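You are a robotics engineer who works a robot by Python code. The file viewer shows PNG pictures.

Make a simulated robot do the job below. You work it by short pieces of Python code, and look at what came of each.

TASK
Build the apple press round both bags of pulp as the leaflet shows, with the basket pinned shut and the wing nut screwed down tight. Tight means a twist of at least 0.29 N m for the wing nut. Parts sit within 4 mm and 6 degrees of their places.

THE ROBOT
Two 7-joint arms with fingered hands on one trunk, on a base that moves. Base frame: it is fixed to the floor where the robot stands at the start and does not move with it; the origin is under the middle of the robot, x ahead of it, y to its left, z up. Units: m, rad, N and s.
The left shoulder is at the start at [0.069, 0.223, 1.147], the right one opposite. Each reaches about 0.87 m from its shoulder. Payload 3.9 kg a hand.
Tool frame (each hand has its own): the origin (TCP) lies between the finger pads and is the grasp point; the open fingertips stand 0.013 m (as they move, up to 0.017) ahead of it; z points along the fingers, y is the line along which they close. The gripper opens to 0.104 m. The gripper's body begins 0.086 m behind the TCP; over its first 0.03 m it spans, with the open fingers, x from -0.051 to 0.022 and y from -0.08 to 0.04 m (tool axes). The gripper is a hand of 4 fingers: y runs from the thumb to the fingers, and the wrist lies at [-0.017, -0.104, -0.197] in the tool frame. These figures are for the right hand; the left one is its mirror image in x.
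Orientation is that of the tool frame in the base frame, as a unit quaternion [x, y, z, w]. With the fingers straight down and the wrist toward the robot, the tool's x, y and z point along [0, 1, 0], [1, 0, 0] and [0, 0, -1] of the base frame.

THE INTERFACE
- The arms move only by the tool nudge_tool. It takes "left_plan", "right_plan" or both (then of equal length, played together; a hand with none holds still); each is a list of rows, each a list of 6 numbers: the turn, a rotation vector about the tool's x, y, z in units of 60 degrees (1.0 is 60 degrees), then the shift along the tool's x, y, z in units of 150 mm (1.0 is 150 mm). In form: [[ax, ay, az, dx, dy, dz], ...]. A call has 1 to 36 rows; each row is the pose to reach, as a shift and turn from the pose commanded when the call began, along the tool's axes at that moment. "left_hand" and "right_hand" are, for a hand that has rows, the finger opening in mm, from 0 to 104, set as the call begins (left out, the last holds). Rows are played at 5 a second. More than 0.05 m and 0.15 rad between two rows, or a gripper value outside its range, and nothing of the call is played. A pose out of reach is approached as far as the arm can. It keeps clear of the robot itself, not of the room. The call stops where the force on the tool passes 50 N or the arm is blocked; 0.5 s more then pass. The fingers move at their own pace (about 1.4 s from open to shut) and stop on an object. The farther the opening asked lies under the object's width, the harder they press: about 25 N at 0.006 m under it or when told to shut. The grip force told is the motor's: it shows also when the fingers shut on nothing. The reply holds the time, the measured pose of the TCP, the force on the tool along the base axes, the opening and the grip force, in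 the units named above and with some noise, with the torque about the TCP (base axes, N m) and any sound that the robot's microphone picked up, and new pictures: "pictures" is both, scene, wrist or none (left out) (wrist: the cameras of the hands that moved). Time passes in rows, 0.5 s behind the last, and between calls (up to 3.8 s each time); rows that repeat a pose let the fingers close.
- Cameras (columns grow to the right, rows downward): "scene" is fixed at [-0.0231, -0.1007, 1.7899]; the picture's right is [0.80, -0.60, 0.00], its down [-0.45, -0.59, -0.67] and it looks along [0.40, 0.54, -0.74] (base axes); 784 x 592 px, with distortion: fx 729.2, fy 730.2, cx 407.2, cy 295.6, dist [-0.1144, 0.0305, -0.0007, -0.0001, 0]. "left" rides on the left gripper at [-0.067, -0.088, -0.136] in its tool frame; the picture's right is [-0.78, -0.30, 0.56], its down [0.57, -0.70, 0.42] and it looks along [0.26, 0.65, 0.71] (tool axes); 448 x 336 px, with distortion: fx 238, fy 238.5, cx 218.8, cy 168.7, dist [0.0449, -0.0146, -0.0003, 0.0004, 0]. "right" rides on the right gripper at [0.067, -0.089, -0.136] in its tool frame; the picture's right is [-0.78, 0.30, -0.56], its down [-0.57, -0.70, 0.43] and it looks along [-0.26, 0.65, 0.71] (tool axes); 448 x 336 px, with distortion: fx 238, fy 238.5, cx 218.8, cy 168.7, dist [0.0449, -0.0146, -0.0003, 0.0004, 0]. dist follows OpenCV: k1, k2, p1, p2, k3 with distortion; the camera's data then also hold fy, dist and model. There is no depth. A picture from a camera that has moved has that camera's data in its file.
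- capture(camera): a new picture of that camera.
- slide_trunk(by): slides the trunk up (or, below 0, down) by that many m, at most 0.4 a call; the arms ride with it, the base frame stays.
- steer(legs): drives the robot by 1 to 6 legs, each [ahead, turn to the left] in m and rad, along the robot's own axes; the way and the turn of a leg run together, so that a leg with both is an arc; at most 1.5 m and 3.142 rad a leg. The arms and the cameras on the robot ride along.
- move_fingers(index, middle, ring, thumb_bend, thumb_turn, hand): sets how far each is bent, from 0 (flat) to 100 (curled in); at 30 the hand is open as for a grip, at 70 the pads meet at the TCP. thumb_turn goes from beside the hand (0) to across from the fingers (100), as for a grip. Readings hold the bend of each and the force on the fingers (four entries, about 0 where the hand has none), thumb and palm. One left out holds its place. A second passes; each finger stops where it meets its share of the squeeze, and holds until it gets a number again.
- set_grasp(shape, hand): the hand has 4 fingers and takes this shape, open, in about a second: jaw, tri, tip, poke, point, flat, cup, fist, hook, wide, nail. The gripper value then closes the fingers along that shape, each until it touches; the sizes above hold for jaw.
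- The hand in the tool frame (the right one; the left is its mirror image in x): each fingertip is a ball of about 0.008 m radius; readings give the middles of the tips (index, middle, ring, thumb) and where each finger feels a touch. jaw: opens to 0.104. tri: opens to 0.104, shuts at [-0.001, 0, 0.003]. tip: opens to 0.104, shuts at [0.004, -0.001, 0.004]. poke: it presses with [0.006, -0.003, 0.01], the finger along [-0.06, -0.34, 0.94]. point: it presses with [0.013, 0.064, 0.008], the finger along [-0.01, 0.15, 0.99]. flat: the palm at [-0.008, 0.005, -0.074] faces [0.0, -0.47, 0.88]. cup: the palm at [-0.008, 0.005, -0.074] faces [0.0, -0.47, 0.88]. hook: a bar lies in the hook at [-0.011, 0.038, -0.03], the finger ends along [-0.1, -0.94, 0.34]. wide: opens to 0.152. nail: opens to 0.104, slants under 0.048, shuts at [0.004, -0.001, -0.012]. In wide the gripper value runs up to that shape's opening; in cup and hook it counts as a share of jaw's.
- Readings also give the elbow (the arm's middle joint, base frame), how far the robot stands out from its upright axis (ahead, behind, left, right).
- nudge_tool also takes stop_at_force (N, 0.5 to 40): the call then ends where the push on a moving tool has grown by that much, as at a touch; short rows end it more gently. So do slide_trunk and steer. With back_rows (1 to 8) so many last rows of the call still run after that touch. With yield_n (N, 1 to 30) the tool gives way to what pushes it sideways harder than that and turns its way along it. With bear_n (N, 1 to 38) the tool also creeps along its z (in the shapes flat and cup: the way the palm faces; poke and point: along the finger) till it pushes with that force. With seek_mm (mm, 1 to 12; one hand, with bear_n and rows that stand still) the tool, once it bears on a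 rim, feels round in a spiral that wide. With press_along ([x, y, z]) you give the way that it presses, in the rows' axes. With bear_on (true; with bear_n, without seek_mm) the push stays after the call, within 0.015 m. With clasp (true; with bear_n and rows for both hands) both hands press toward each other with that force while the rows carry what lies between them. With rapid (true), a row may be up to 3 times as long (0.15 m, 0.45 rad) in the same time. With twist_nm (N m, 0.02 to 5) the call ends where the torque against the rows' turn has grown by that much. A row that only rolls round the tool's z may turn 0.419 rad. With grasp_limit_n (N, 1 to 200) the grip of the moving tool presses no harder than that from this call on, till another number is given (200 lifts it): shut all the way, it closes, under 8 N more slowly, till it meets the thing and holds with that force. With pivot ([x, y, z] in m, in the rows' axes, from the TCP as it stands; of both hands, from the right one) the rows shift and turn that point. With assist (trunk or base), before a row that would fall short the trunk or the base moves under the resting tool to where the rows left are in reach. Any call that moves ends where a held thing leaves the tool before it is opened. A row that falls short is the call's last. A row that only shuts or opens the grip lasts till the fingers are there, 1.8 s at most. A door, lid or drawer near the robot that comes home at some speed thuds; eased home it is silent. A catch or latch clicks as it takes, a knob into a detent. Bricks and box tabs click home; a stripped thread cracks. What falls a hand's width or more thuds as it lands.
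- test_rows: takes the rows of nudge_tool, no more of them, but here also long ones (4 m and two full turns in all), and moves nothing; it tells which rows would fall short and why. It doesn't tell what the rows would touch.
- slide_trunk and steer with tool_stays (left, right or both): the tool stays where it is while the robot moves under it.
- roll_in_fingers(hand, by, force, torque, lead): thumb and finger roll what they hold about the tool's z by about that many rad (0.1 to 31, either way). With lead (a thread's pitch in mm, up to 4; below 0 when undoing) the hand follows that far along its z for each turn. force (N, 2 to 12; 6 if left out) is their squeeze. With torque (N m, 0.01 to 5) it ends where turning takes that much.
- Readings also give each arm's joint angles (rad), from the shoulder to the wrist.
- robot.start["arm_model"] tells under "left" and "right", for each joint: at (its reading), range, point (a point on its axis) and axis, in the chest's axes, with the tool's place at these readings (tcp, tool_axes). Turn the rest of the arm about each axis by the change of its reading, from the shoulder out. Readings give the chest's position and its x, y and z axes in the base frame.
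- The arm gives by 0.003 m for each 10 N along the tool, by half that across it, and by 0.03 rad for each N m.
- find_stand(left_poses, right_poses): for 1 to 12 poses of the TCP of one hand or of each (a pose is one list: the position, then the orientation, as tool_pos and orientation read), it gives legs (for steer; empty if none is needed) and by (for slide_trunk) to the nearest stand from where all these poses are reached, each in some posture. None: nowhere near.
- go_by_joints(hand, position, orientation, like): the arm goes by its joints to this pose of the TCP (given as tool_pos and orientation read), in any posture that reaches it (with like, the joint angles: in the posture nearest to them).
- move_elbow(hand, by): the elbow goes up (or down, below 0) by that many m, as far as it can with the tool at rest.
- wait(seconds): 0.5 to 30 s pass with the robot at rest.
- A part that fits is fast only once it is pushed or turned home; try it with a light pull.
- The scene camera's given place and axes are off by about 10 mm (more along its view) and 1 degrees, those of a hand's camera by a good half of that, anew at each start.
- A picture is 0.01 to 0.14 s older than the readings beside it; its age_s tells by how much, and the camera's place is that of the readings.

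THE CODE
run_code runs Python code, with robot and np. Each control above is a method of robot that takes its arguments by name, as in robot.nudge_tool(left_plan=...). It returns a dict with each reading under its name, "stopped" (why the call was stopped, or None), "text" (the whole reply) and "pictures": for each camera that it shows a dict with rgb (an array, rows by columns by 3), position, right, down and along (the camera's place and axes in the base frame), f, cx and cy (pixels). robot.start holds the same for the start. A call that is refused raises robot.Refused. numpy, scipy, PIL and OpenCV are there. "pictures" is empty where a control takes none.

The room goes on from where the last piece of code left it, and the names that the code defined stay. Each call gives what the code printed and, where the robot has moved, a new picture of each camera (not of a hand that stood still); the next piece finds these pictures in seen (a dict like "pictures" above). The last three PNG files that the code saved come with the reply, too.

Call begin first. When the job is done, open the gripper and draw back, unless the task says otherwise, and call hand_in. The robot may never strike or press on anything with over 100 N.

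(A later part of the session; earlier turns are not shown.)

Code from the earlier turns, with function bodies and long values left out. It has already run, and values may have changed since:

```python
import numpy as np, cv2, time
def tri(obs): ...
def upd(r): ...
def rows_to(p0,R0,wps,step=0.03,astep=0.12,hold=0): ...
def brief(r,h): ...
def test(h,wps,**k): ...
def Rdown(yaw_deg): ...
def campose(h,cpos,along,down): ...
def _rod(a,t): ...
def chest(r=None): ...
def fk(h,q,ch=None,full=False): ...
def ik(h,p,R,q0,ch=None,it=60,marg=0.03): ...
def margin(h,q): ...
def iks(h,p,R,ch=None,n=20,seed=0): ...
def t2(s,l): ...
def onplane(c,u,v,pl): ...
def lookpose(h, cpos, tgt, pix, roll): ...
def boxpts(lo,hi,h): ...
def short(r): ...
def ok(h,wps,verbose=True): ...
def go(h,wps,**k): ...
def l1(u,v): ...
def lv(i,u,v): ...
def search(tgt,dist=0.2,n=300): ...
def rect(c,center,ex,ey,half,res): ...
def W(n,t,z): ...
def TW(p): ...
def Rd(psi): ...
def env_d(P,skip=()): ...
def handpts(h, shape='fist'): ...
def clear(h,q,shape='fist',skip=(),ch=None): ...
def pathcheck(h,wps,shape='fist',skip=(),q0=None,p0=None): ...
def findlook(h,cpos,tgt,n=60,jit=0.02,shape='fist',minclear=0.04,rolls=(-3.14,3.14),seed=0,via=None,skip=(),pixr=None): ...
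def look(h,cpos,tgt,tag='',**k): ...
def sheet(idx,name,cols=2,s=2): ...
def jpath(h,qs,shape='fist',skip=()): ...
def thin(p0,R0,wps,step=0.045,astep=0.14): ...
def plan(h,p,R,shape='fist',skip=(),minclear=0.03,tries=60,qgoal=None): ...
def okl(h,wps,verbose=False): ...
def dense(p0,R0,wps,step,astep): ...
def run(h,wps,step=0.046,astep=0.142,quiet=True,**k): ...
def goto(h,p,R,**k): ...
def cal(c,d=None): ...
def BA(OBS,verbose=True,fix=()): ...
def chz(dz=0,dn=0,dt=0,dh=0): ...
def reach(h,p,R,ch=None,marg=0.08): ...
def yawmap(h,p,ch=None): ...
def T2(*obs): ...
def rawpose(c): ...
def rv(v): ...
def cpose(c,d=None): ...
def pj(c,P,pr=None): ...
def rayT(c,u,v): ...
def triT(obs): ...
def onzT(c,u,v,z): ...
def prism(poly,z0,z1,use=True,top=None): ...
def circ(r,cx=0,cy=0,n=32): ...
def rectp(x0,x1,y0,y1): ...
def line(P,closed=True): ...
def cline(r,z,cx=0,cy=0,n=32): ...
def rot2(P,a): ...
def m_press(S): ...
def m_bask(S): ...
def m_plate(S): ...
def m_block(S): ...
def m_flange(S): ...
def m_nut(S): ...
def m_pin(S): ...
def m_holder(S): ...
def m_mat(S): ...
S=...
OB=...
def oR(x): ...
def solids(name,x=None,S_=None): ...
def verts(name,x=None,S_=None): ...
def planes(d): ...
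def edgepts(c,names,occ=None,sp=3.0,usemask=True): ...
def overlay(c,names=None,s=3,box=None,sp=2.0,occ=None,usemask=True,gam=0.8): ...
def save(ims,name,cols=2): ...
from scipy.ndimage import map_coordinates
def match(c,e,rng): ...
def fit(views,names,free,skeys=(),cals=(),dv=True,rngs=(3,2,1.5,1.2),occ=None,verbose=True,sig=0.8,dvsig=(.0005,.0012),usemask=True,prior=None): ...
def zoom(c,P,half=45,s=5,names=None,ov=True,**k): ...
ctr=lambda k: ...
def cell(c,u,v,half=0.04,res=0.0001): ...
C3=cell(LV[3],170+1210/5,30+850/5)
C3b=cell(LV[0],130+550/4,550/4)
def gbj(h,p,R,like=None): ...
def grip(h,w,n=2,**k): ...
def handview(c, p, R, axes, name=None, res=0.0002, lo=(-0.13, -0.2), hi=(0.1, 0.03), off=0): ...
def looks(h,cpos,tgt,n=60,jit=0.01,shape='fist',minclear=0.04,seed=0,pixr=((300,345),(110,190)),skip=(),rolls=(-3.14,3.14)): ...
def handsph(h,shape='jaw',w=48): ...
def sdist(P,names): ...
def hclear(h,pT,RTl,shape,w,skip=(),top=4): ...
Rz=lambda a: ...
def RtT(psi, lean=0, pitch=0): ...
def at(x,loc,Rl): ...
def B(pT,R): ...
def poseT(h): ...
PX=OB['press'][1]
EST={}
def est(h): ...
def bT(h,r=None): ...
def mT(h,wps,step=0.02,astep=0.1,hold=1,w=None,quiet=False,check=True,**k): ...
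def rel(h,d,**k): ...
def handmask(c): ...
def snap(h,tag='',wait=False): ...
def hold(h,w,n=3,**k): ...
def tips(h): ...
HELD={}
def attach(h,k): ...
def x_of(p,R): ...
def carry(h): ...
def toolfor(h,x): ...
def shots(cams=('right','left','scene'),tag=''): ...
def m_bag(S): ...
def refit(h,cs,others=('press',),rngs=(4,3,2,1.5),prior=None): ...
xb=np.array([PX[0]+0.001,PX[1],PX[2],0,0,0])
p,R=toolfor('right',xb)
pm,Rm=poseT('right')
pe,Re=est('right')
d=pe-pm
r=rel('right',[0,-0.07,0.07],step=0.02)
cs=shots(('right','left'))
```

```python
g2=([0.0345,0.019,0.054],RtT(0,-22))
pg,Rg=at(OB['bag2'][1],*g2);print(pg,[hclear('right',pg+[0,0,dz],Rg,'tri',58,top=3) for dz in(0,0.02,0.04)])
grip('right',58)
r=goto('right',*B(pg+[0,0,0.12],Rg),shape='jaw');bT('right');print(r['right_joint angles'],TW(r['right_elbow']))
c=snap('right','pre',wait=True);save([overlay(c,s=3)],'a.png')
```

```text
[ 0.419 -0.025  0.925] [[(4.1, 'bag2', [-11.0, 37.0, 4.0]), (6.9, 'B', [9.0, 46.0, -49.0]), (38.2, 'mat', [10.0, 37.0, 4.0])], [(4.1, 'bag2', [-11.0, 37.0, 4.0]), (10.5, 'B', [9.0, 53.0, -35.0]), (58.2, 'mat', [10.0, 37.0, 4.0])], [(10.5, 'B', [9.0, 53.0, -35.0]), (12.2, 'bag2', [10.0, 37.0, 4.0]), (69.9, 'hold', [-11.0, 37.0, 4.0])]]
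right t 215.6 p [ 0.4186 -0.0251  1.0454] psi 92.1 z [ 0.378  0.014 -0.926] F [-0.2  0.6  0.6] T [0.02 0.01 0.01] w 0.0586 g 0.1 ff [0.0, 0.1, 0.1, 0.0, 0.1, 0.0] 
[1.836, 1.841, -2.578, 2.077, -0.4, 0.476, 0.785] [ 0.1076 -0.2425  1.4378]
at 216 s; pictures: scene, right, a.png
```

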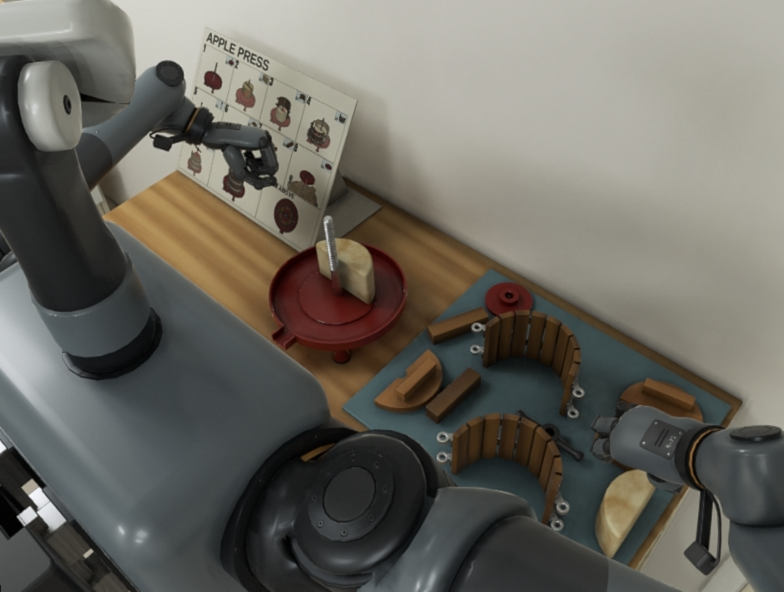

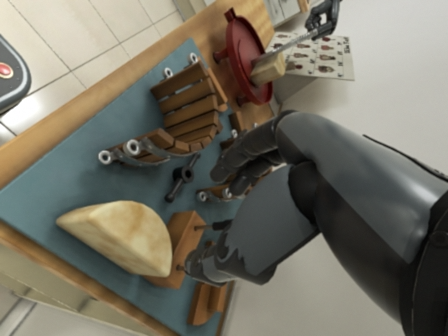

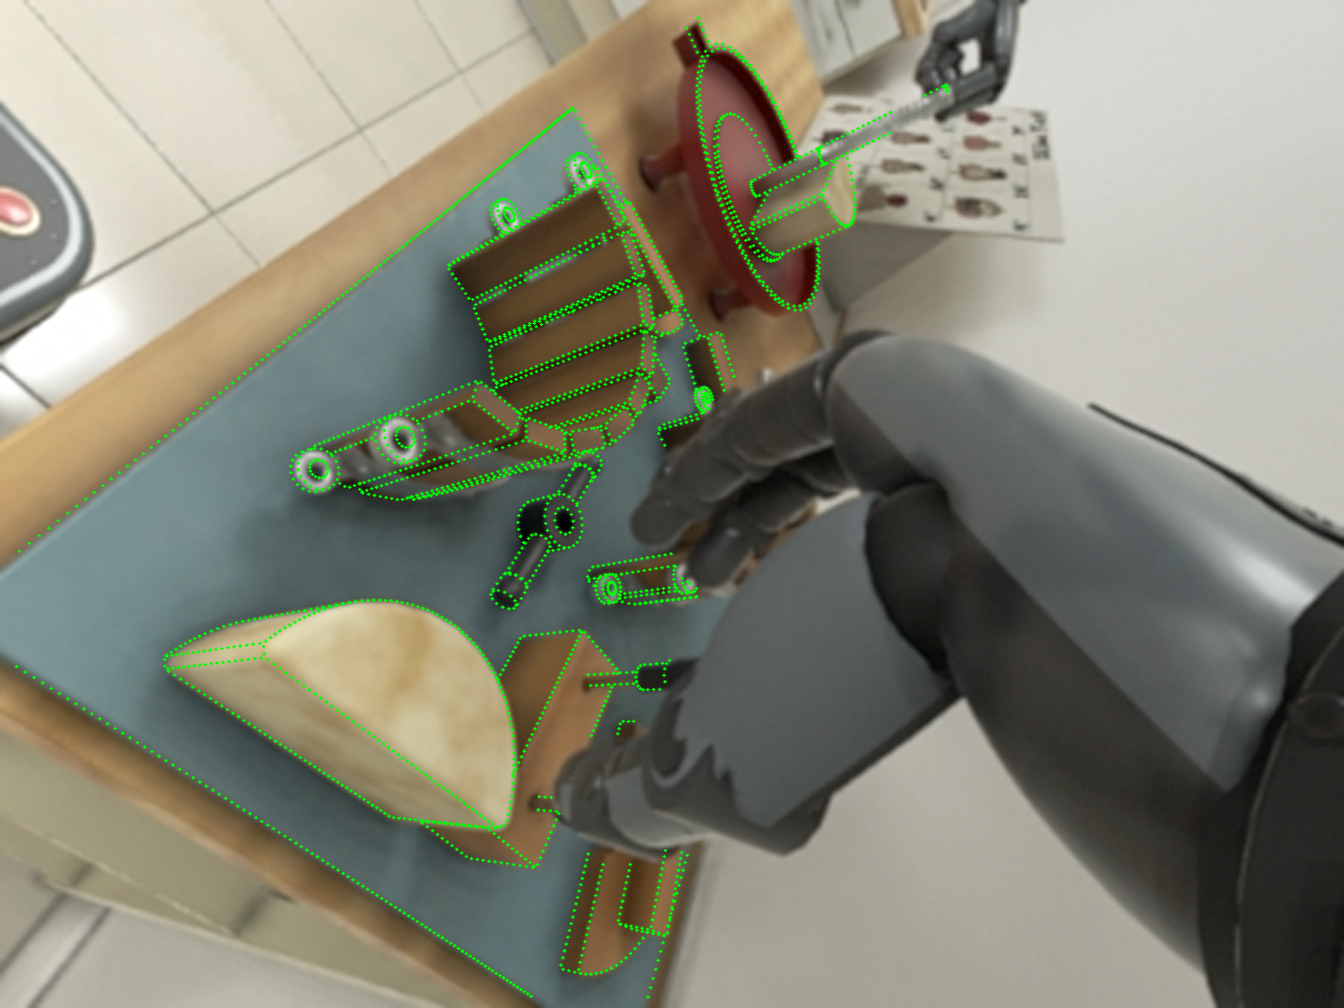

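```python
xf=np.array([PX[0]-0.001,PX[1],PX[2]+0.0028,np.pi,0,0])
pf,Rf=at(xf-[0,0,0.0028,0,0,0],g2[0],RtT(0,-27))
def testT(h,wps):
    p0,R0=est(h);D=dense(p0,R0,wps,0.04,0.14)
    if len(D)>36: D=dense(p0,R0,wps,0.09,0.3)
    t=robot.test_rows(**{h+'_plan':rows_to(p0,R0,D,10,10)})['text'];print(len(D),t.split('\n')[0]);return 'every row' in t
wps=[(pg,Rg),(pg+[0,0,0.13],Rg),(np.array([0.42,0.3,1.07]),RtT(150,-25)),(pf+[-0.012,-0.015,0.05],Rf),(pf,Rf)]
testT('right',wps)
print(pathcheck('right',[B(*w) for w in wps],skip=('parts','tray','spindle')))
for dz in(0,-0.05,-0.1):
  for dh in(0,15,25):print(dz,dh,reach('right',*B(pf,Rf),chz(dz=dz,dh=dh)))
```

```text
24 right hand would fall short: row 24 (row 24: the arm would meet the robot's body; short by 0.01 m and 0.0 rad; the last pose is in reach with the trunk moved by -0.05 m; with assist the robot looks for a place from which the rows are in reach)
((np.float64(0.07170213533455996), 'table'), np.float64(0.0010684026532138686), array([ 1.4358, -0.3254, -2.5356,  0.2474,  0.2564,  1.4255,  0.2886]))
0 0 [ 1.2562 -0.2538 -1.0471  0.6027  1.7823 -1.4804 -2.3595]
0 15 [ 0.9914  0.2506 -1.0065  1.2417  1.7202 -1.3993 -2.0735]
0 25 [ 0.8501  0.5062 -0.9336  1.488   1.711  -1.3516 -1.9783]
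-0.05 0 [ 1.2658 -0.1321 -1.0311  0.8508  1.8075 -1.5054 -2.2021]
-0.05 15 [ 1.0228  0.2964 -0.9519  1.3507  1.741  -1.4502 -1.9747]
-0.05 25 [ 0.8784  0.5439 -0.8714  1.5819  1.736  -1.4086 -1.8853]
-0.1 0 [ 1.3102 -0.0676 -0.9912  0.9754  1.8434 -1.5404 -2.0983]
-0.1 15 [ 1.0631  0.3256 -0.8915  1.4251  1.7708 -1.504  -1.8874]
-0.1 25 [ 0.9157  0.5672 -0.8048  1.6477  1.7704 -1.4683 -1.7998]
at 216 s; pictures: scene
```

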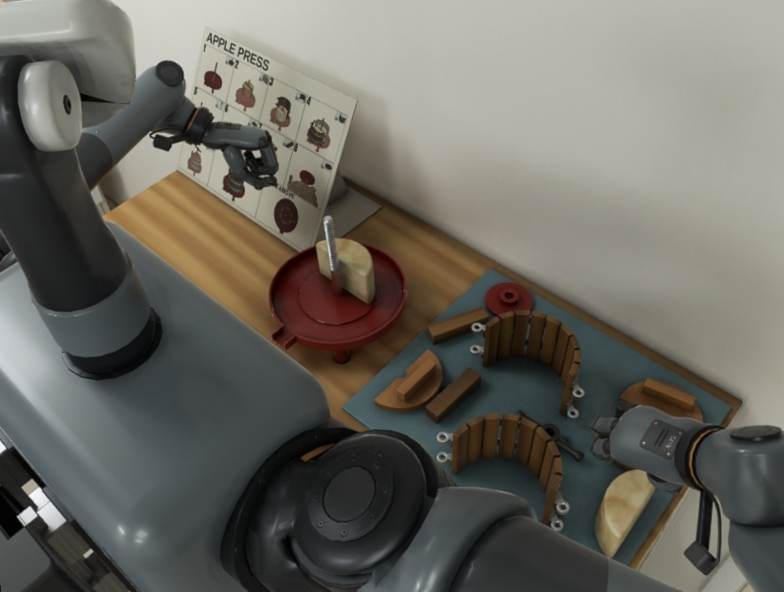

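```python
r=mT('right',[(pg+[0,0,0.065],Rg)])
r=mT('right',[(pg,Rg)],step=0.005,stop_at_force=3)
if not r['stopped']:
    r=hold('right',30,n=6,grasp_limit_n=18);tips('right');attach('right','bag2')
    r=rel('right',[0,0,0.02],step=0.005,hold=3);tips('right');carry('right')
    c=snap('right','lift',wait=True);refit('right',[c],others=('B','hold'),rngs=(6,4,3,2),prior=[.002,.002,.002,.03,.05,.05])
    save([overlay(c,['bag2','B'],s=3)],'a.png')
```

```text
right t 217.3 p [ 0.4204 -0.0229  0.9885] psi 92.2 z [ 0.37   0.012 -0.929] F [ 0.9 -0.6 -0.8] T [0.   0.02 0.  ] w 0.0586 g 0.0 ff [0.0, 0.0, 0.0, 0.0, 0.1, 0.0] 
right t 220.3 p [ 0.4194 -0.0249  0.9256] psi 92.2 z [ 0.374  0.015 -0.927] F [0.6 0.2 0. ] T [ 0.02 -0.01 -0.01] w 0.0586 g 0.1 ff [0.0, 0.1, 0.0, 0.0, 0.1, 0.1] 
right t 222.3 p [ 0.4189 -0.0248  0.9257] psi 92.3 z [ 0.374  0.016 -0.927] F [-0.3  1.  -0.5] T [ 0.01 -0.    0.06] w 0.0366 g 18.0 ff [6.9, 9.8, 0.0, 0.1, 16.4, 0.0] 
tips [[8.9, 23.0, 3.6], [-11.4, 29.4, 3.5], [-29.7, -6.0, -62.3], [0.7, -28.8, 3.1]] [58.0, 54.0, 100.0, 57.0, 100.0] {'right_touch': [[0.0073, 0.0195, 0.0049], [-0.0126, 0.0229, 0.0036], None, [-0.0001, -0.0228, 0.0024]]}
right t 224.0 p [ 0.4192 -0.0262  0.9457] psi 92.1 z [ 0.372  0.015 -0.928] F [ 0.6 -0.5 -3.2] T [-0.01  0.03  0.03] w 0.0365 g 18.5 ff [6.9, 9.1, 0.1, 0.0, 16.6, 0.0] 
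tips [[8.9, 23.0, 3.6], [-10.7, 27.4, 4.4], [-29.9, -5.7, -64.3], [0.7, -28.8, 3.1]] [58.0, 54.0, 100.0, 57.0, 100.0] {'right_touch': [[0.0067, 0.0186, 0.0052], [-0.0123, 0.0227, 0.0043], None, [0.0001, -0.0234, 0.0027]]}
n 882 median|e| 0.43
  bag2 [ 0.4354 -0.0627  0.8923] [90.7 -0.4  3.1] sd [0.42, 0.34, 0.59, 0.18, 0.29, 0.43]
at 225 s; pictures: scene, right, a.png
```

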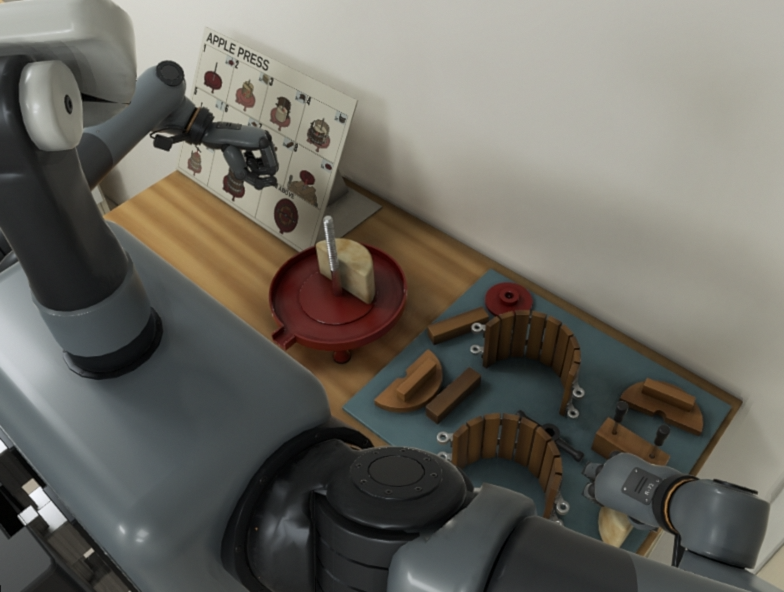

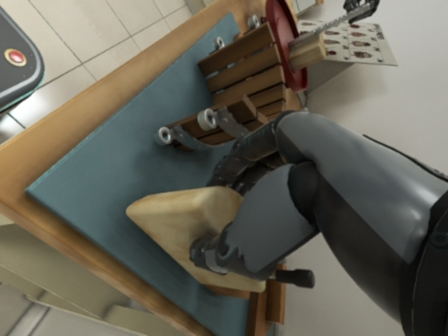

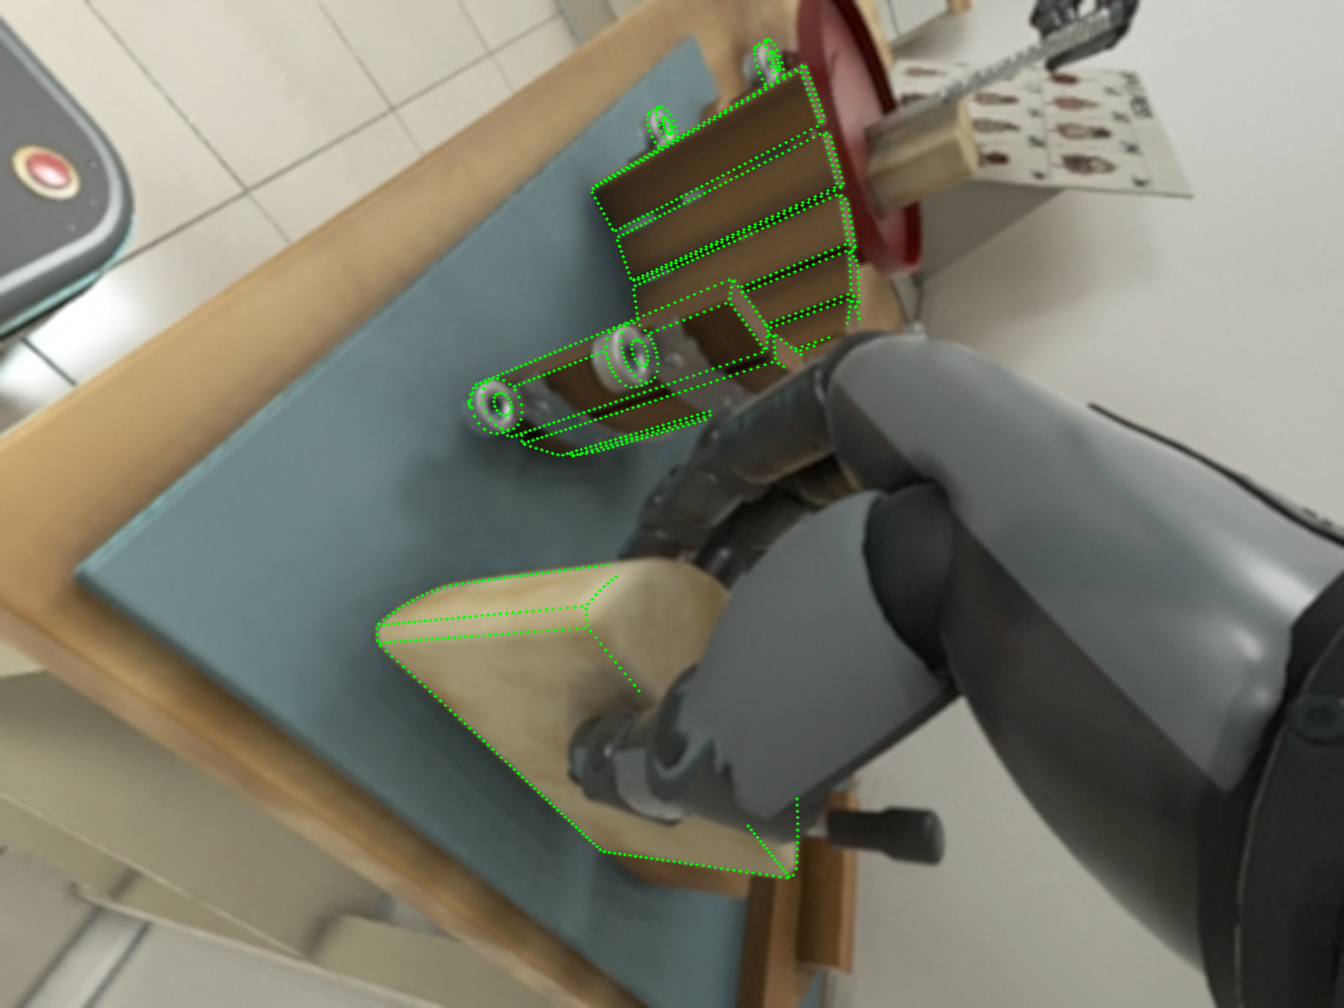

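```python
r=rel('right',[0,0,0.12],step=0.015)
r=mT('right',[(np.array([0.42,0.28,1.07]),RtT(150,-25))],step=0.025)
r=upd(robot.steer(legs=[[0,np.radians(18)]],tool_stays='both'));EST.clear();bT('right');bT('left');print(r['robot x, y, heading'],r['right_joint angles'],r['left_joint angles'])
pf,Rf=toolfor('right',xf);print(pf,hclear('right',pf,Rf,'tri',42,skip=('bag2',),top=3))
testT('right',[(pf+[-0.012,-0.015,0.05],Rf),(pf-[0,0,0.01],Rf)])
```

```text
right t 227.0 p [ 0.4191 -0.0245  1.0648] psi 92.1 z [ 0.372  0.015 -0.928] F [ 0.3  0.5 -2.7] T [ 0.04  0.07 -0.01] w 0.0361 g 18.0 ff [7.3, 9.9, 0.0, 0.0, 17.8, 0.1] 
right t 230.2 p [0.4181 0.2804 1.0699] psi 150.0 z [ 0.213  0.366 -0.906] F [-0.2 -0.5 -3.7] T [-0.06  0.02  0.  ] w 0.0361 g 18.3 ff [6.9, 10.2, 0.0, 0.0, 17.7, 0.0] 
right t 233.8 p [0.4182 0.2847 1.0676] psi 150.6 z [ 0.209  0.364 -0.908] F [ 0.7 -0.1 -3.1] T [-0.02  0.06  0.03] w 0.0361 g 17.8 ff [7.1, 9.4, 0.1, 0.1, 16.8, 0.0] 
left t 233.8 p [0.4916 0.7114 1.018 ] psi -35.6 z [ 0.013 -0.423 -0.906] F [ 0.3 -0.1 -0.2] T [ 0.02 -0.04  0.  ] w 0.0001 g 0.1 ff [0.0, 0.1, 0.1, 0.0, 0.0, 0.0] 
[-0.0645, 0.2463, 0.528] [1.489, 1.426, -1.955, 2.03, -0.602, 0.714, 0.829] [0.593, 0.735, -0.185, 1.145, 1.7, -1.389, -0.881]
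[0.4275 0.5062 0.969 ] [(1.5, 'bag1', [2.0, -39.0, -26.0]), (3.9, 'press', [0.0, -29.0, 3.0]), (80.4, 'A', [68.0, -93.0, -143.0])]
8 every row is in reach
at 234 s; pictures: scene, right, left
```

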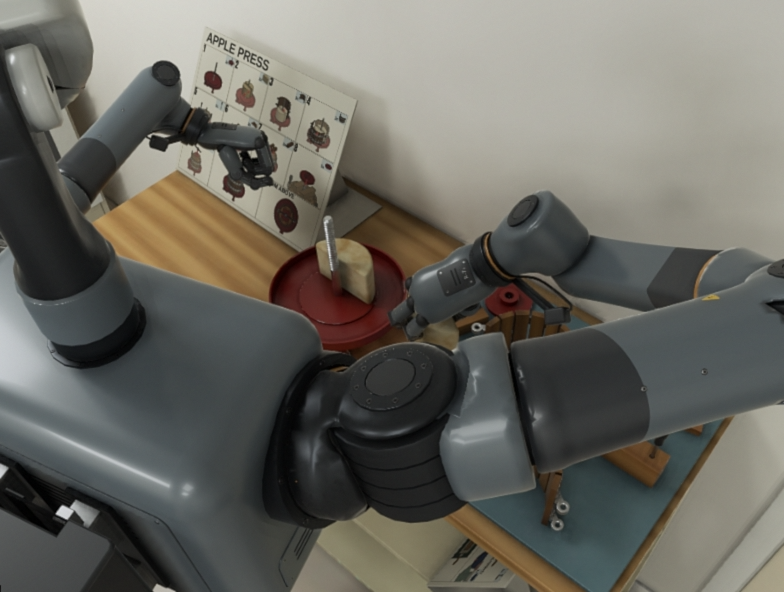

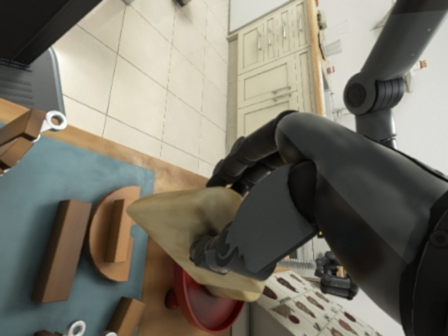

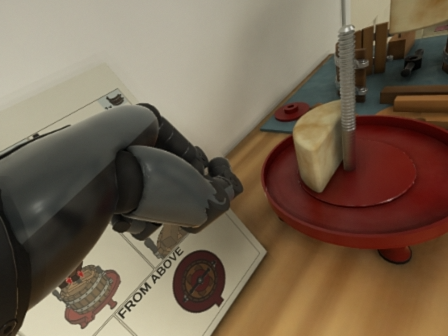

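```python
r=mT('right',[(pf+[-0.015,-0.06,0.07],Rf),(pf+[-0.014,-0.012,0.03],Rf)],step=0.02)
carry('right');cs=shots(('right','left'));refit('right',cs,others=('press','bag1'),rngs=(6,4,3,2,1.5))
pf,Rf=toolfor('right',xf);print(pf,[hclear('right',pf+[dx,0,0],Rf,'tri',w,skip=('bag2',),top=2) for dx,w in((0,42),(0,48),(-0.002,42))])
save([overlay(c,['bag1','bag2','press'],s=2) for c in cs],'a.png',3)
```

```text
right t 237.1 p [0.4132 0.4937 1.0016] psi -178.6 z [-0.012  0.421 -0.907] F [-0.1  0.1 -2.2] T [-0.04 -0.   -0.02] w 0.036 g 17.9 ff [6.3, 9.8, 0.0, 0.0, 16.7, 0.0] 
n 1368 median|e| 0.28
  bag2 [0.4484 0.5123 0.9464] [-180.5   -1.6   -0. ] sd [0.13, 0.21, 0.21, 0.14, 0.24, 0.2]
[0.4292 0.5048 0.9711] [[(0.3, 'bag1', [2.0, -39.0, -20.0]), (4.0, 'press', [0.0, -29.0, 3.0])], [(-2.1, 'bag1', [2.0, -41.0, -20.0]), (3.4, 'press', [0.0, -32.0, 3.0])], [(1.8, 'bag1', [2.0, -39.0, -26.0]), (5.0, 'press', [0.0, -29.0, 3.0])]]
at 238 s; pictures: scene, right, a.png
```

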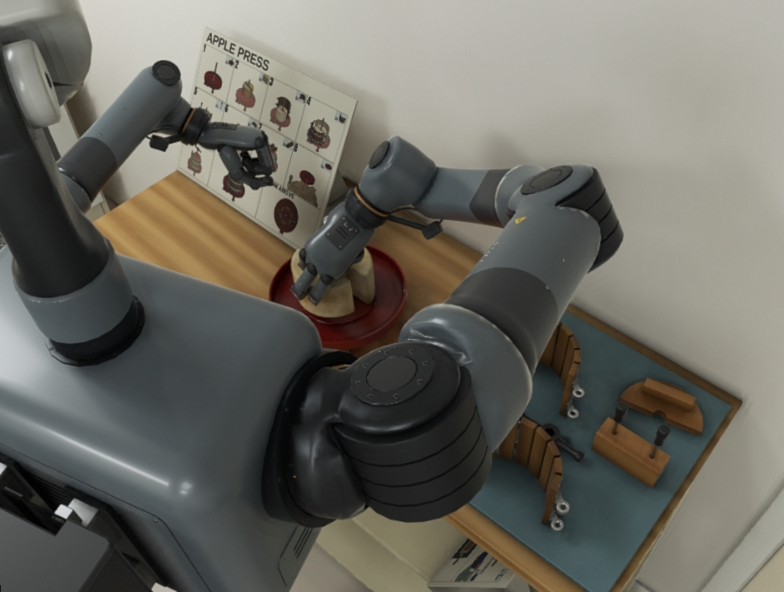

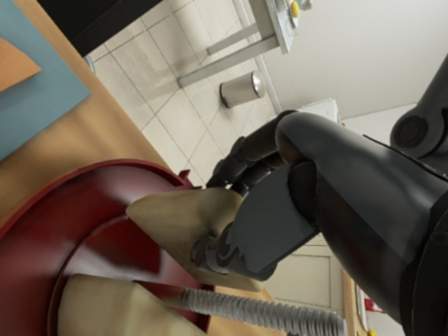

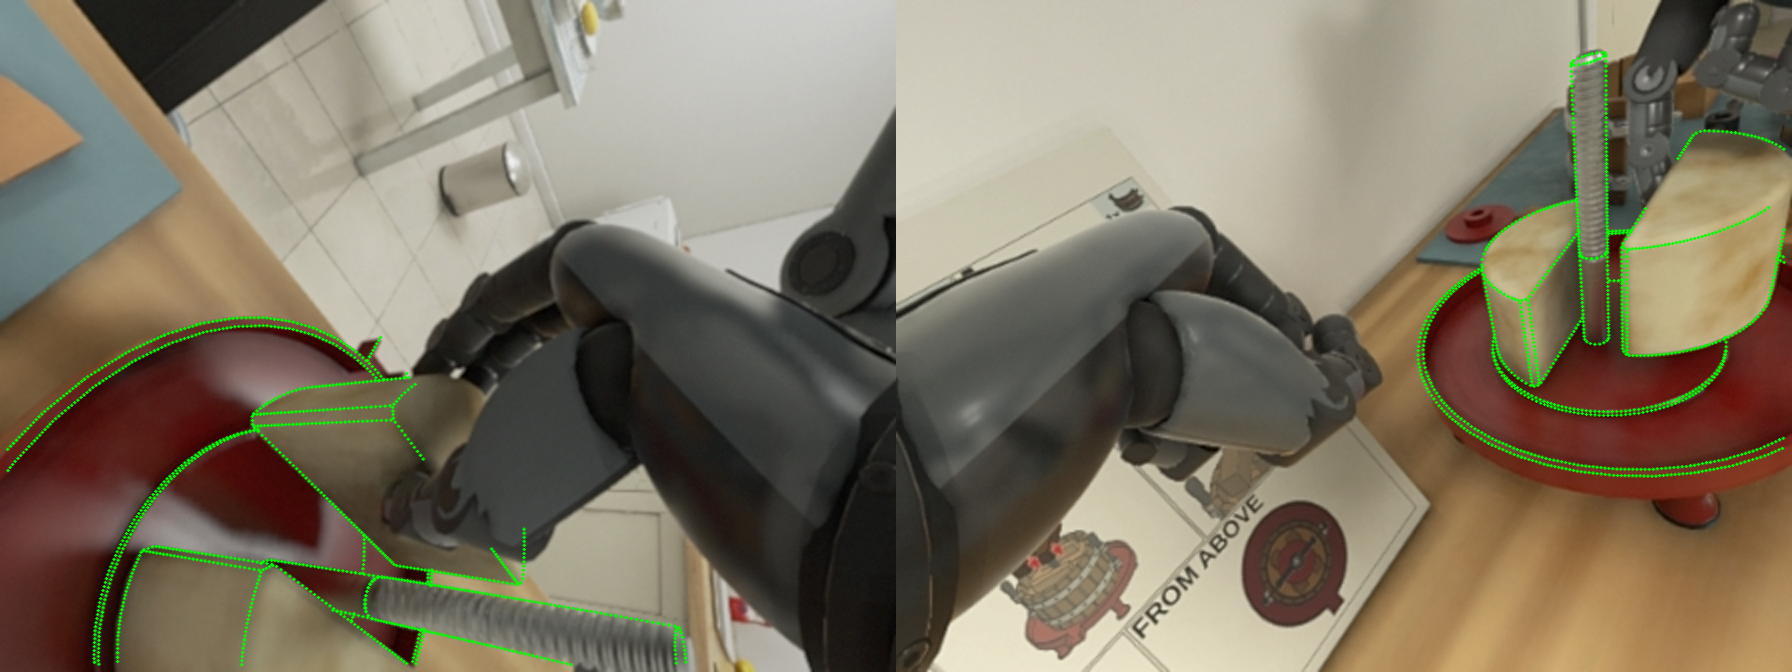

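```python
xf=np.array([PX[0]-0.0017,PX[1],0.9165,np.pi,0,0])
def tool_cmd(h,x):
    p,R=toolfor(h,x);pm,Rm=poseT(h);pe,Re=est(h);return p+pe-pm,Re*Rm.inv()*R
p,R=tool_cmd('right',xf)
r=mT('right',[(p+[-0.004,-0.003,0.012],R),(p+[-0.001,0,0.005],R)],step=0.003,stop_at_force=3)
carry('right');cs=shots(('right','left'));refit('right',cs,others=('press','bag1'))
save([zoom(cs[0],[.465,.51,.97],70,6,ov=False),zoom(cs[1],[.465,.51,.97],70,6,ov=False)],'a.png',3)
```

```text
right t 240.3 p [0.4277 0.5039 0.9736] psi -178.0 z [-0.018  0.448 -0.894] F [-0.3  0.8 -2.8] T [-0.06 -0.01  0.  ] w 0.0363 g 17.2 ff [6.5, 10.5, 0.1, 0.0, 17.5, 0.0] 
n 1257 median|e| 0.32
  bag2 [0.4613 0.5243 0.9192] [-180.8    0.     0.7] sd [0.18, 0.27, 0.26, 0.19, 0.27, 0.26]
at 241 s; pictures: scene, right, a.png
```

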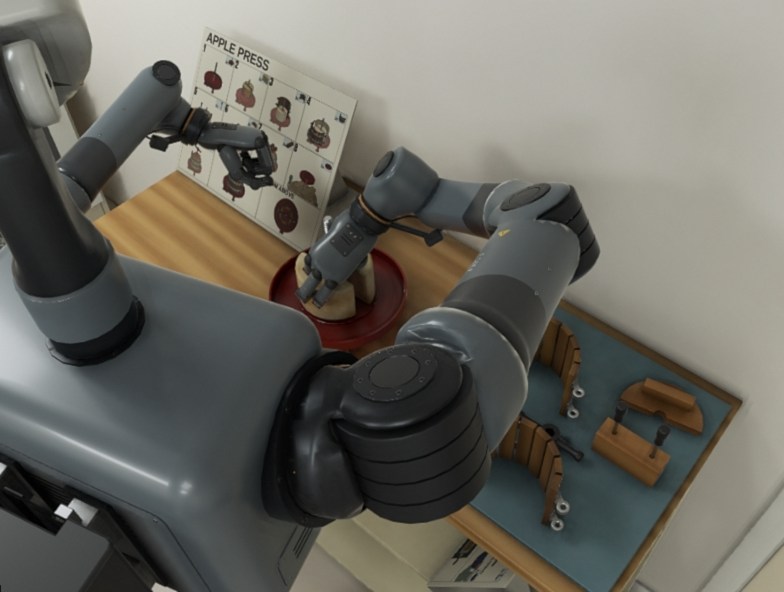

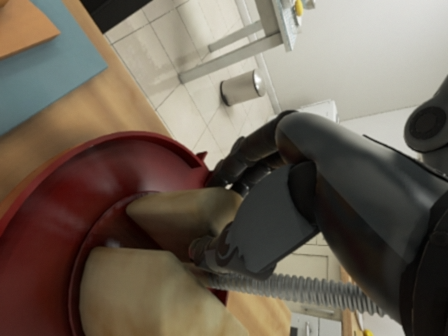

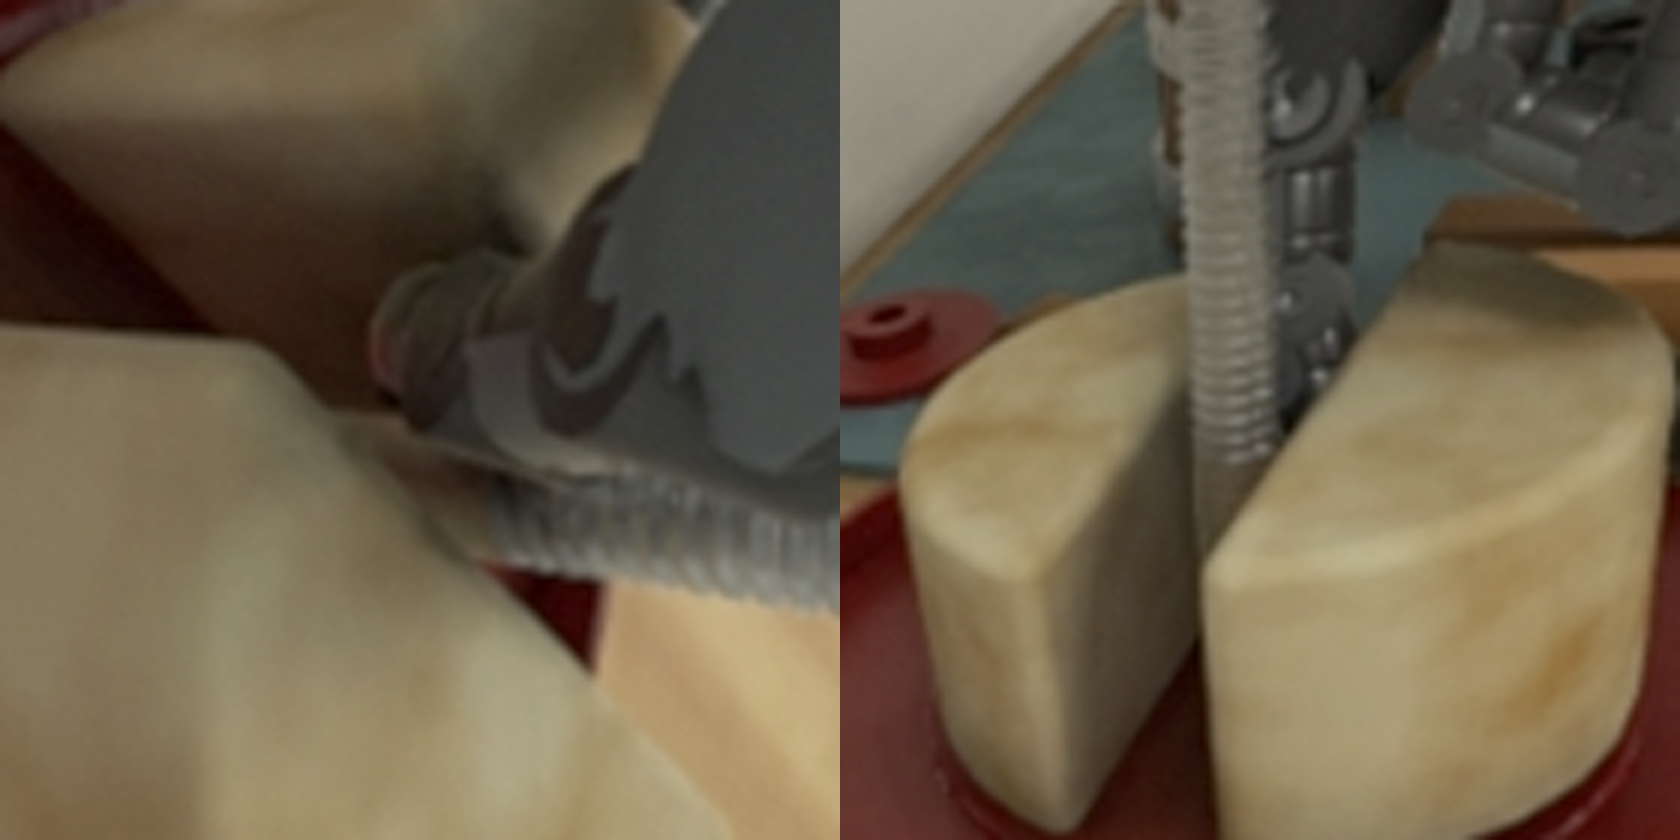

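```python
p,R=tool_cmd('right',xf)
r=mT('right',[(p+[0,0,0.002],R)],step=0.001)
r=mT('right',[(p+[0,0,-0.004],R)],step=0.001,stop_at_force=3.5)
carry('right');print(OB['bag2'][1])
if r['stopped']:
    r=rel('right',[0,0,-0.0005],hold=1)
    r=hold('right',47,n=4);tips('right')
    r=rel('right',[0,-0.004,0.008],step=0.002);tips('right')
    r=rel('right',[0,-0.013,0.027],step=0.005)
    r=rel('right',[0,-0.05,0.06],step=0.02)
    HELD.pop('right');cs=shots(('right','left'));OB['bag2'][1][4:]=0
    fit(cs,['bag1','bag2','press'],{'bag1':(0,1,2,3),'bag2':(0,1,2,3)})
    save([zoom(c,[.465,.525,.95],100,4,names=['bag1','bag2','press']) for c in cs],'a.png',3)
```

```text
right t 241.4 p [0.4295 0.5051 0.9727] psi -177.6 z [-0.014  0.447 -0.894] F [-0.9 -0.  -2.3] T [-0.07  0.02 -0.01] w 0.0363 g 17.9 ff [6.5, 10.5, 0.1, 0.1, 17.4, 0.0] 
right t 243.3 p [0.4291 0.5046 0.9707] psi -177.6 z [-0.014  0.447 -0.894] F [ 0.1 -0.4 -2.4] T [-0.08 -0.01  0.01] w 0.0364 g 17.7 ff [6.9, 10.3, 0.1, 0.0, 17.6, 0.0] STOP: stopped in row 7 (right hand): the force on the tool changed by as much as was asked; the commanded pose now lies on the row's line, as far along as the tool got
    ["stopped in row 7 (right hand): the force on the tool changed by as much as was asked; the commanded pose now lies on the row's line, as far along as the tool got"]
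[0.4624 0.5251 0.9167 3.1364 0.004  0.006 ]
right t 243.7 p [0.429  0.5046 0.9706] psi -177.6 z [-0.013  0.45  -0.893] F [-1.   0.3 -1.5] T [-0.05 -0.05 -0.01] w 0.0364 g 18.2 ff [7.1, 10.5, 0.0, 0.0, 17.7, 0.0] 
right t 245.6 p [0.4284 0.5064 0.9683] psi -177.5 z [-0.015  0.451 -0.892] F [-0.4 -0.2  0. ] T [-0.02  0.   -0.02] w 0.0469 g 0.1 ff [0.1, 0.0, 0.1, 0.0, 0.0, 0.0] 
tips [[10.5, 31.1, 3.9], [-10.7, 30.5, 3.6], [-30.4, -7.4, -54.1], [-0.4, -33.2, 3.7]] [52.0, 52.0, 95.0, 52.0, 100.0] {}
right t 247.0 p [0.4297 0.5016 0.9778] psi -177.5 z [-0.015  0.451 -0.892] F [-0.4 -0.6  0.7] T [ 0.    0.   -0.02] w 0.0468 g 0.1 ff [0.1, 0.1, 0.1, 0.0, 0.0, 0.0] 
tips [[10.5, 31.1, 3.9], [-10.7, 30.5, 3.6], [-30.4, -7.4, -54.1], [0.3, -31.6, 3.4]] [52.0, 52.0, 95.0, 52.0, 100.0] {}
right t 248.5 p [0.4295 0.4897 1.0052] psi -177.5 z [-0.015  0.451 -0.892] F [-0.7  0.5 -0.6] T [0.   0.01 0.04] w 0.0468 g 0.0 ff [0.1, 0.1, 0.0, 0.0, 0.0, 0.1] 
right t 249.9 p [0.4286 0.4379 1.0613] psi -177.5 z [-0.015  0.451 -0.892] F [ 0.5 -0.1  0.1] T [ 0.04 -0.01  0.01] w 0.0468 g 0.0 ff [0.0, 0.0, 0.0, 0.0, 0.0, 0.0] 
n 1294 median|e| 0.28
  bag1 [0.4664 0.525  0.9161] [-0.1  0.   0. ] sd [0.12, 0.21, 0.24, 0.16]
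  bag2 [0.4626 0.5262 0.9163] [180.4   0.    0. ] sd [0.12, 0.23, 0.22, 0.19]
at 250 s; pictures: scene, right, a.png
```

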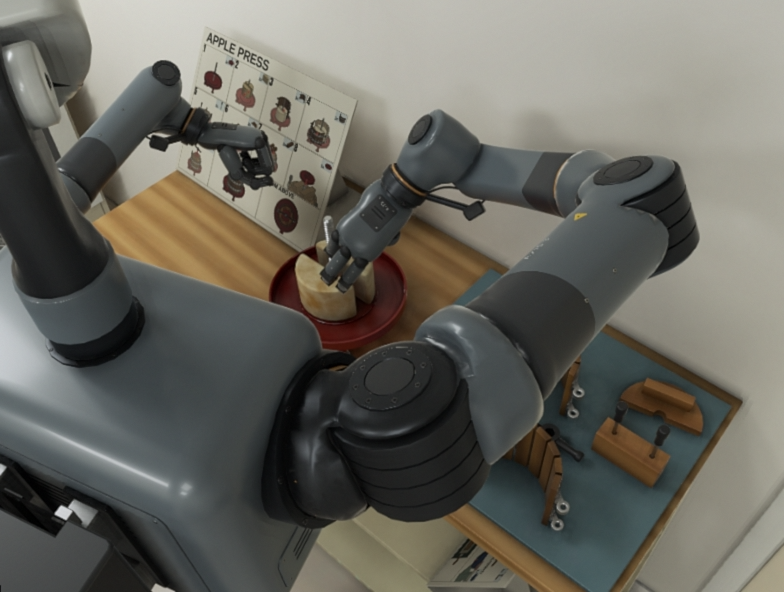

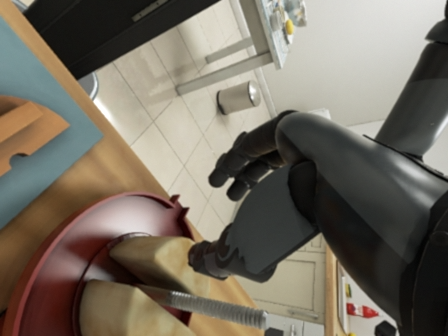

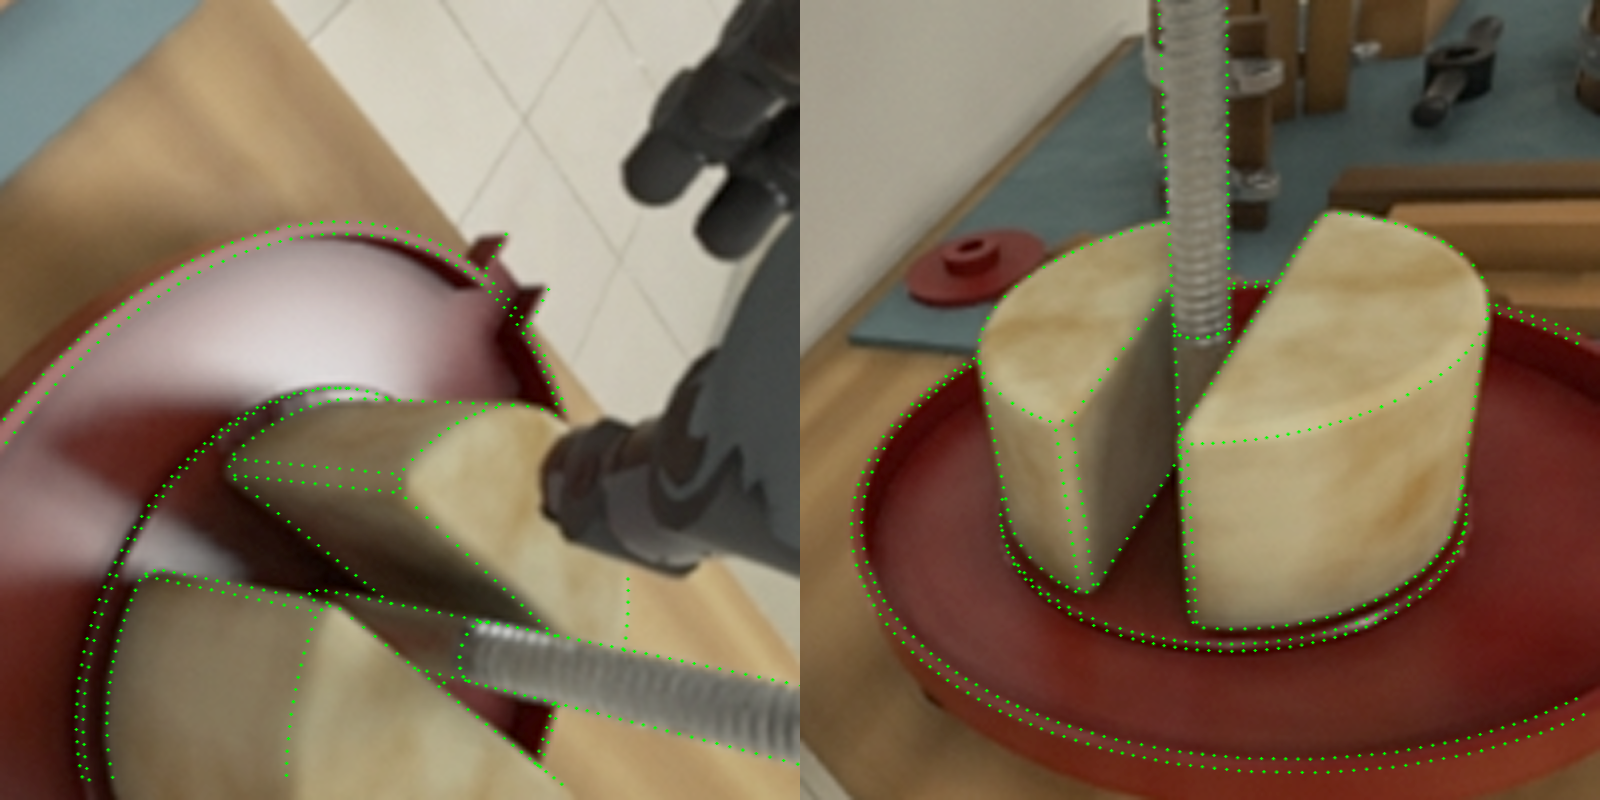

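```python
from scipy.optimize import minimize
from scipy.ndimage import gaussian_filter
def drawfit(img,c0):
    g=img.astype(float).mean(2);rid=gaussian_filter(g,5)-gaussian_filter(g,1.8)
    def lines(q):
        cx,cy,sc,el,az,x0,R,H=q;el=np.radians(el);az=np.radians(az)
        def P(n,t,z): # n away from the spout, t left
            u=-t*np.cos(az)+n*np.sin(az);d=t*np.sin(az)+n*np.cos(az)
            return np.c_[cx+sc*u,cy-sc*(d*np.sin(el)+z*np.cos(el))]
        y=np.sqrt(R*R-x0*x0);s=np.linspace(-1,1,60);a=np.arccos(x0/R)*s;zz=np.linspace(0.1,0.9,30)*H
        L=[P(-x0+0*s,y*s,H),P(x0+0*s,y*s,H),P(-R*np.cos(a),R*np.sin(a),H),P(R*np.cos(a),R*np.sin(a),H),P(-x0+0*zz,-y+0*zz,zz),P(x0+0*zz,-y+0*zz,zz)]
        b=np.linspace(2.2,4.9,60);L.append(P(63.9*np.cos(b),63.9*np.sin(b),0))
        b=np.r_[np.linspace(1.0,2.9,50),np.linspace(3.4,4.5,40)];L.append(P(111.7*np.cos(b),111.7*np.sin(b),11.8))
        return np.vstack(L)
    def cost(q):
        u=lines(q);return -np.clip(map_coordinates(rid,[u[:,1],u[:,0]],order=1),-3,12).mean()
    best=None;rng=np.random.default_rng(0)
    for i in range(30):
        q0=np.array([*c0,2.34,29,30,13,59,68])+rng.normal(0,1,8)*[2,3,.02,1,1,1,1,1]
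        s=minimize(cost,q0,method='Powell')
        if best is None or s.fun<best.fun:best=s
    im=img.copy()
    for u in lines(best.x):cv2.circle(im,(int(u[0]),int(u[1])),1,(0,160,0),-1)
    print(best.x.round(2),best.fun);return im
save([drawfit(C3,(403,460)),drawfit(C3b,(388,475))],'a.png')
```

```text
code65:11: RuntimeWarning: invalid value encountered in sqrt
  y=np.sqrt(R*R-x0*x0);s=np.linspace(-1,1,60);a=np.arccos(x0/R)*s;zz=np.linspace(0.1,0.9,30)*H
code65:11: RuntimeWarning: invalid value encountered in arccos
  y=np.sqrt(R*R-x0*x0);s=np.linspace(-1,1,60);a=np.arccos(x0/R)*s;zz=np.linspace(0.1,0.9,30)*H
[405.89 457.04   2.38  29.47  29.53  10.32  61.92  70.06] -6.172636843260156
[390.78 473.64   2.38  29.07  30.09  10.33  63.17  70.72] -4.960363675065215
at 250 s; pictures: a.png
```

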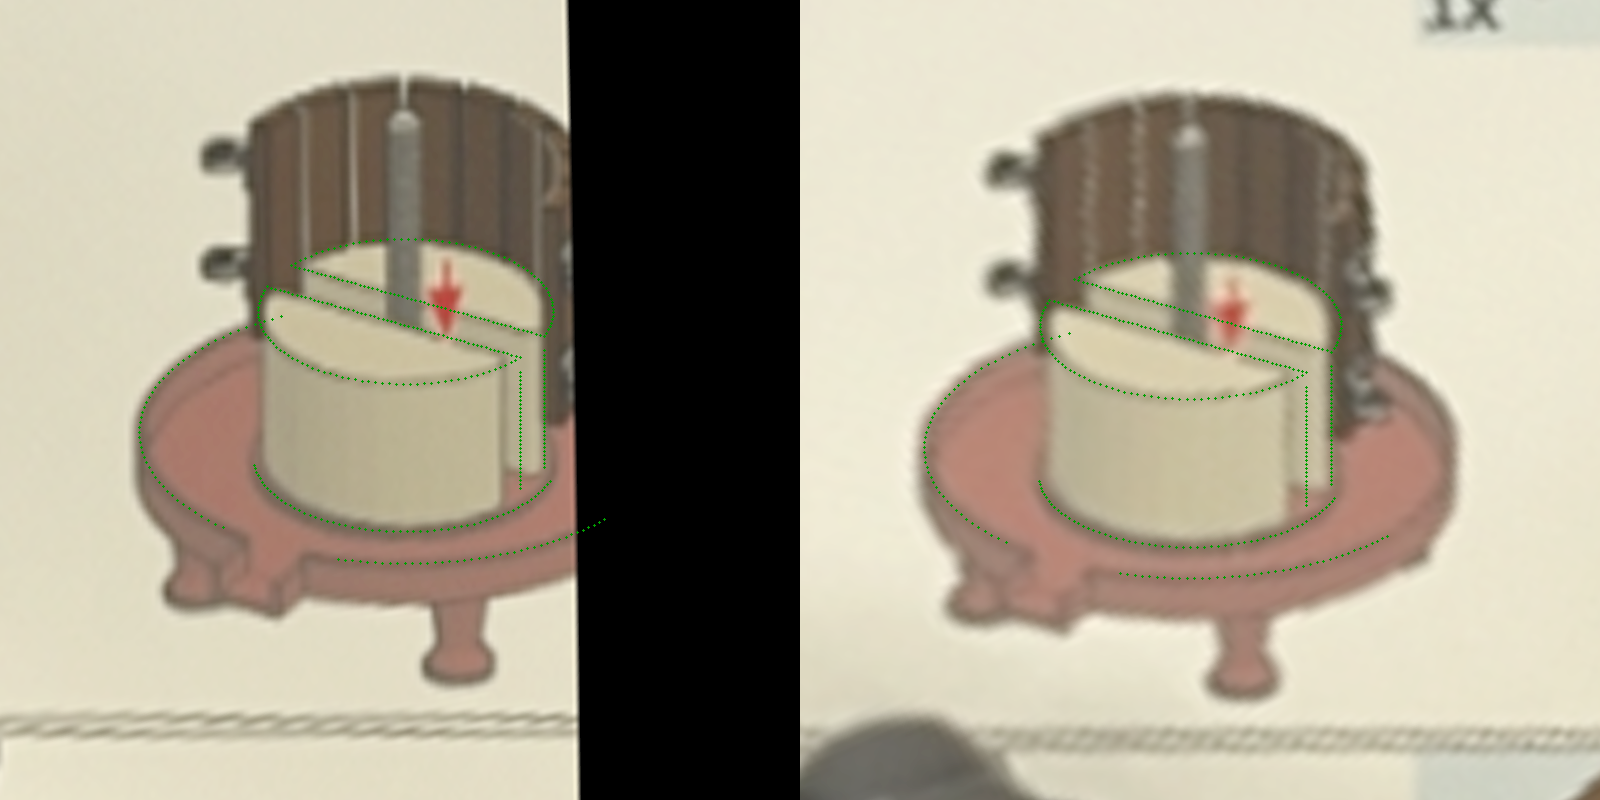

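```python
def drawfit(img,c0):
    g=img.astype(float).mean(2);rid=gaussian_filter(g,5)-gaussian_filter(g,1.8)
    def lines(q):
        cx,cy,sc,el,az,x0,A,y,H=q;el=np.radians(el);az=np.radians(az)
        def P(n,t,z):
            u=-t*np.cos(az)+n*np.sin(az);d=t*np.sin(az)+n*np.cos(az)
            return np.c_[cx+sc*u,cy-sc*(d*np.sin(el)+z*np.cos(el))]
        h=A-x0;R=(y*y+h*h)/(2*h);s=np.linspace(-1,1,60);a=np.arcsin(min(1,y/R))*s;zz=np.linspace(0.1,0.9,50)*H;xa=A-R+R*np.cos(a);ya=R*np.sin(a)
        L=[P(-x0+0*s,y*s,H),P(x0+0*s,y*s,H),P(-xa,ya,H),P(-x0+0*zz,-y+0*zz,zz)]
        b=np.linspace(1.4,2.0,20);L.append(P(63.9*np.cos(b),63.9*np.sin(b),0))
        b=np.linspace(2.2,4.9,40);L.append(P(63.9*np.cos(b),63.9*np.sin(b),0))
        b=np.r_[np.linspace(1.0,2.9,50),np.linspace(3.4,4.5,40)];L.append(P(111.7*np.cos(b),111.7*np.sin(b),11.8))
        return np.vstack(L)
    def cost(q):
        u=lines(q);return -np.clip(map_coordinates(rid,[u[:,1],u[:,0]],order=1),-3,10).mean()+((q[0]-c0[0])/6)**2
    best=None;rng=np.random.default_rng(0)
    for i in range(25):
        q0=np.array([*c0,2.35,29.5,30,12.5,60,55,69])+rng.normal(0,1,9)*[1,2,.01,.5,.5,1,1,1,1]
        s=minimize(cost,q0,method='Nelder-Mead',options=dict(initial_simplex=np.vstack([q0,q0+np.diag([1,2,.02,.7,.7,1,1,1,1])]),maxfev=1500))
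        if best is None or s.fun<best.fun:best=s
    im=cv2.resize(img[200:620,120:620],None,fx=2,fy=2,interpolation=cv2.INTER_CUBIC)
    for u in lines(best.x)[::2]:cv2.circle(im,(int((u[0]-120)*2),int((u[1]-200)*2)),2,(0,160,0),-1)
    print(best.x.round(2),best.fun);return im
save([drawfit(C3,(403.5,458)),drawfit(C3b,(388.5,474))],'a.png')
```

```text
[402.35 459.34   2.37  29.1   31.81  10.36  62.55  56.43  71.57] -6.075175745814275
[387.57 474.3    2.36  29.37  31.74  10.25  62.94  57.89  71.85] -4.709388974665848
at 250 s; pictures: a.png
```

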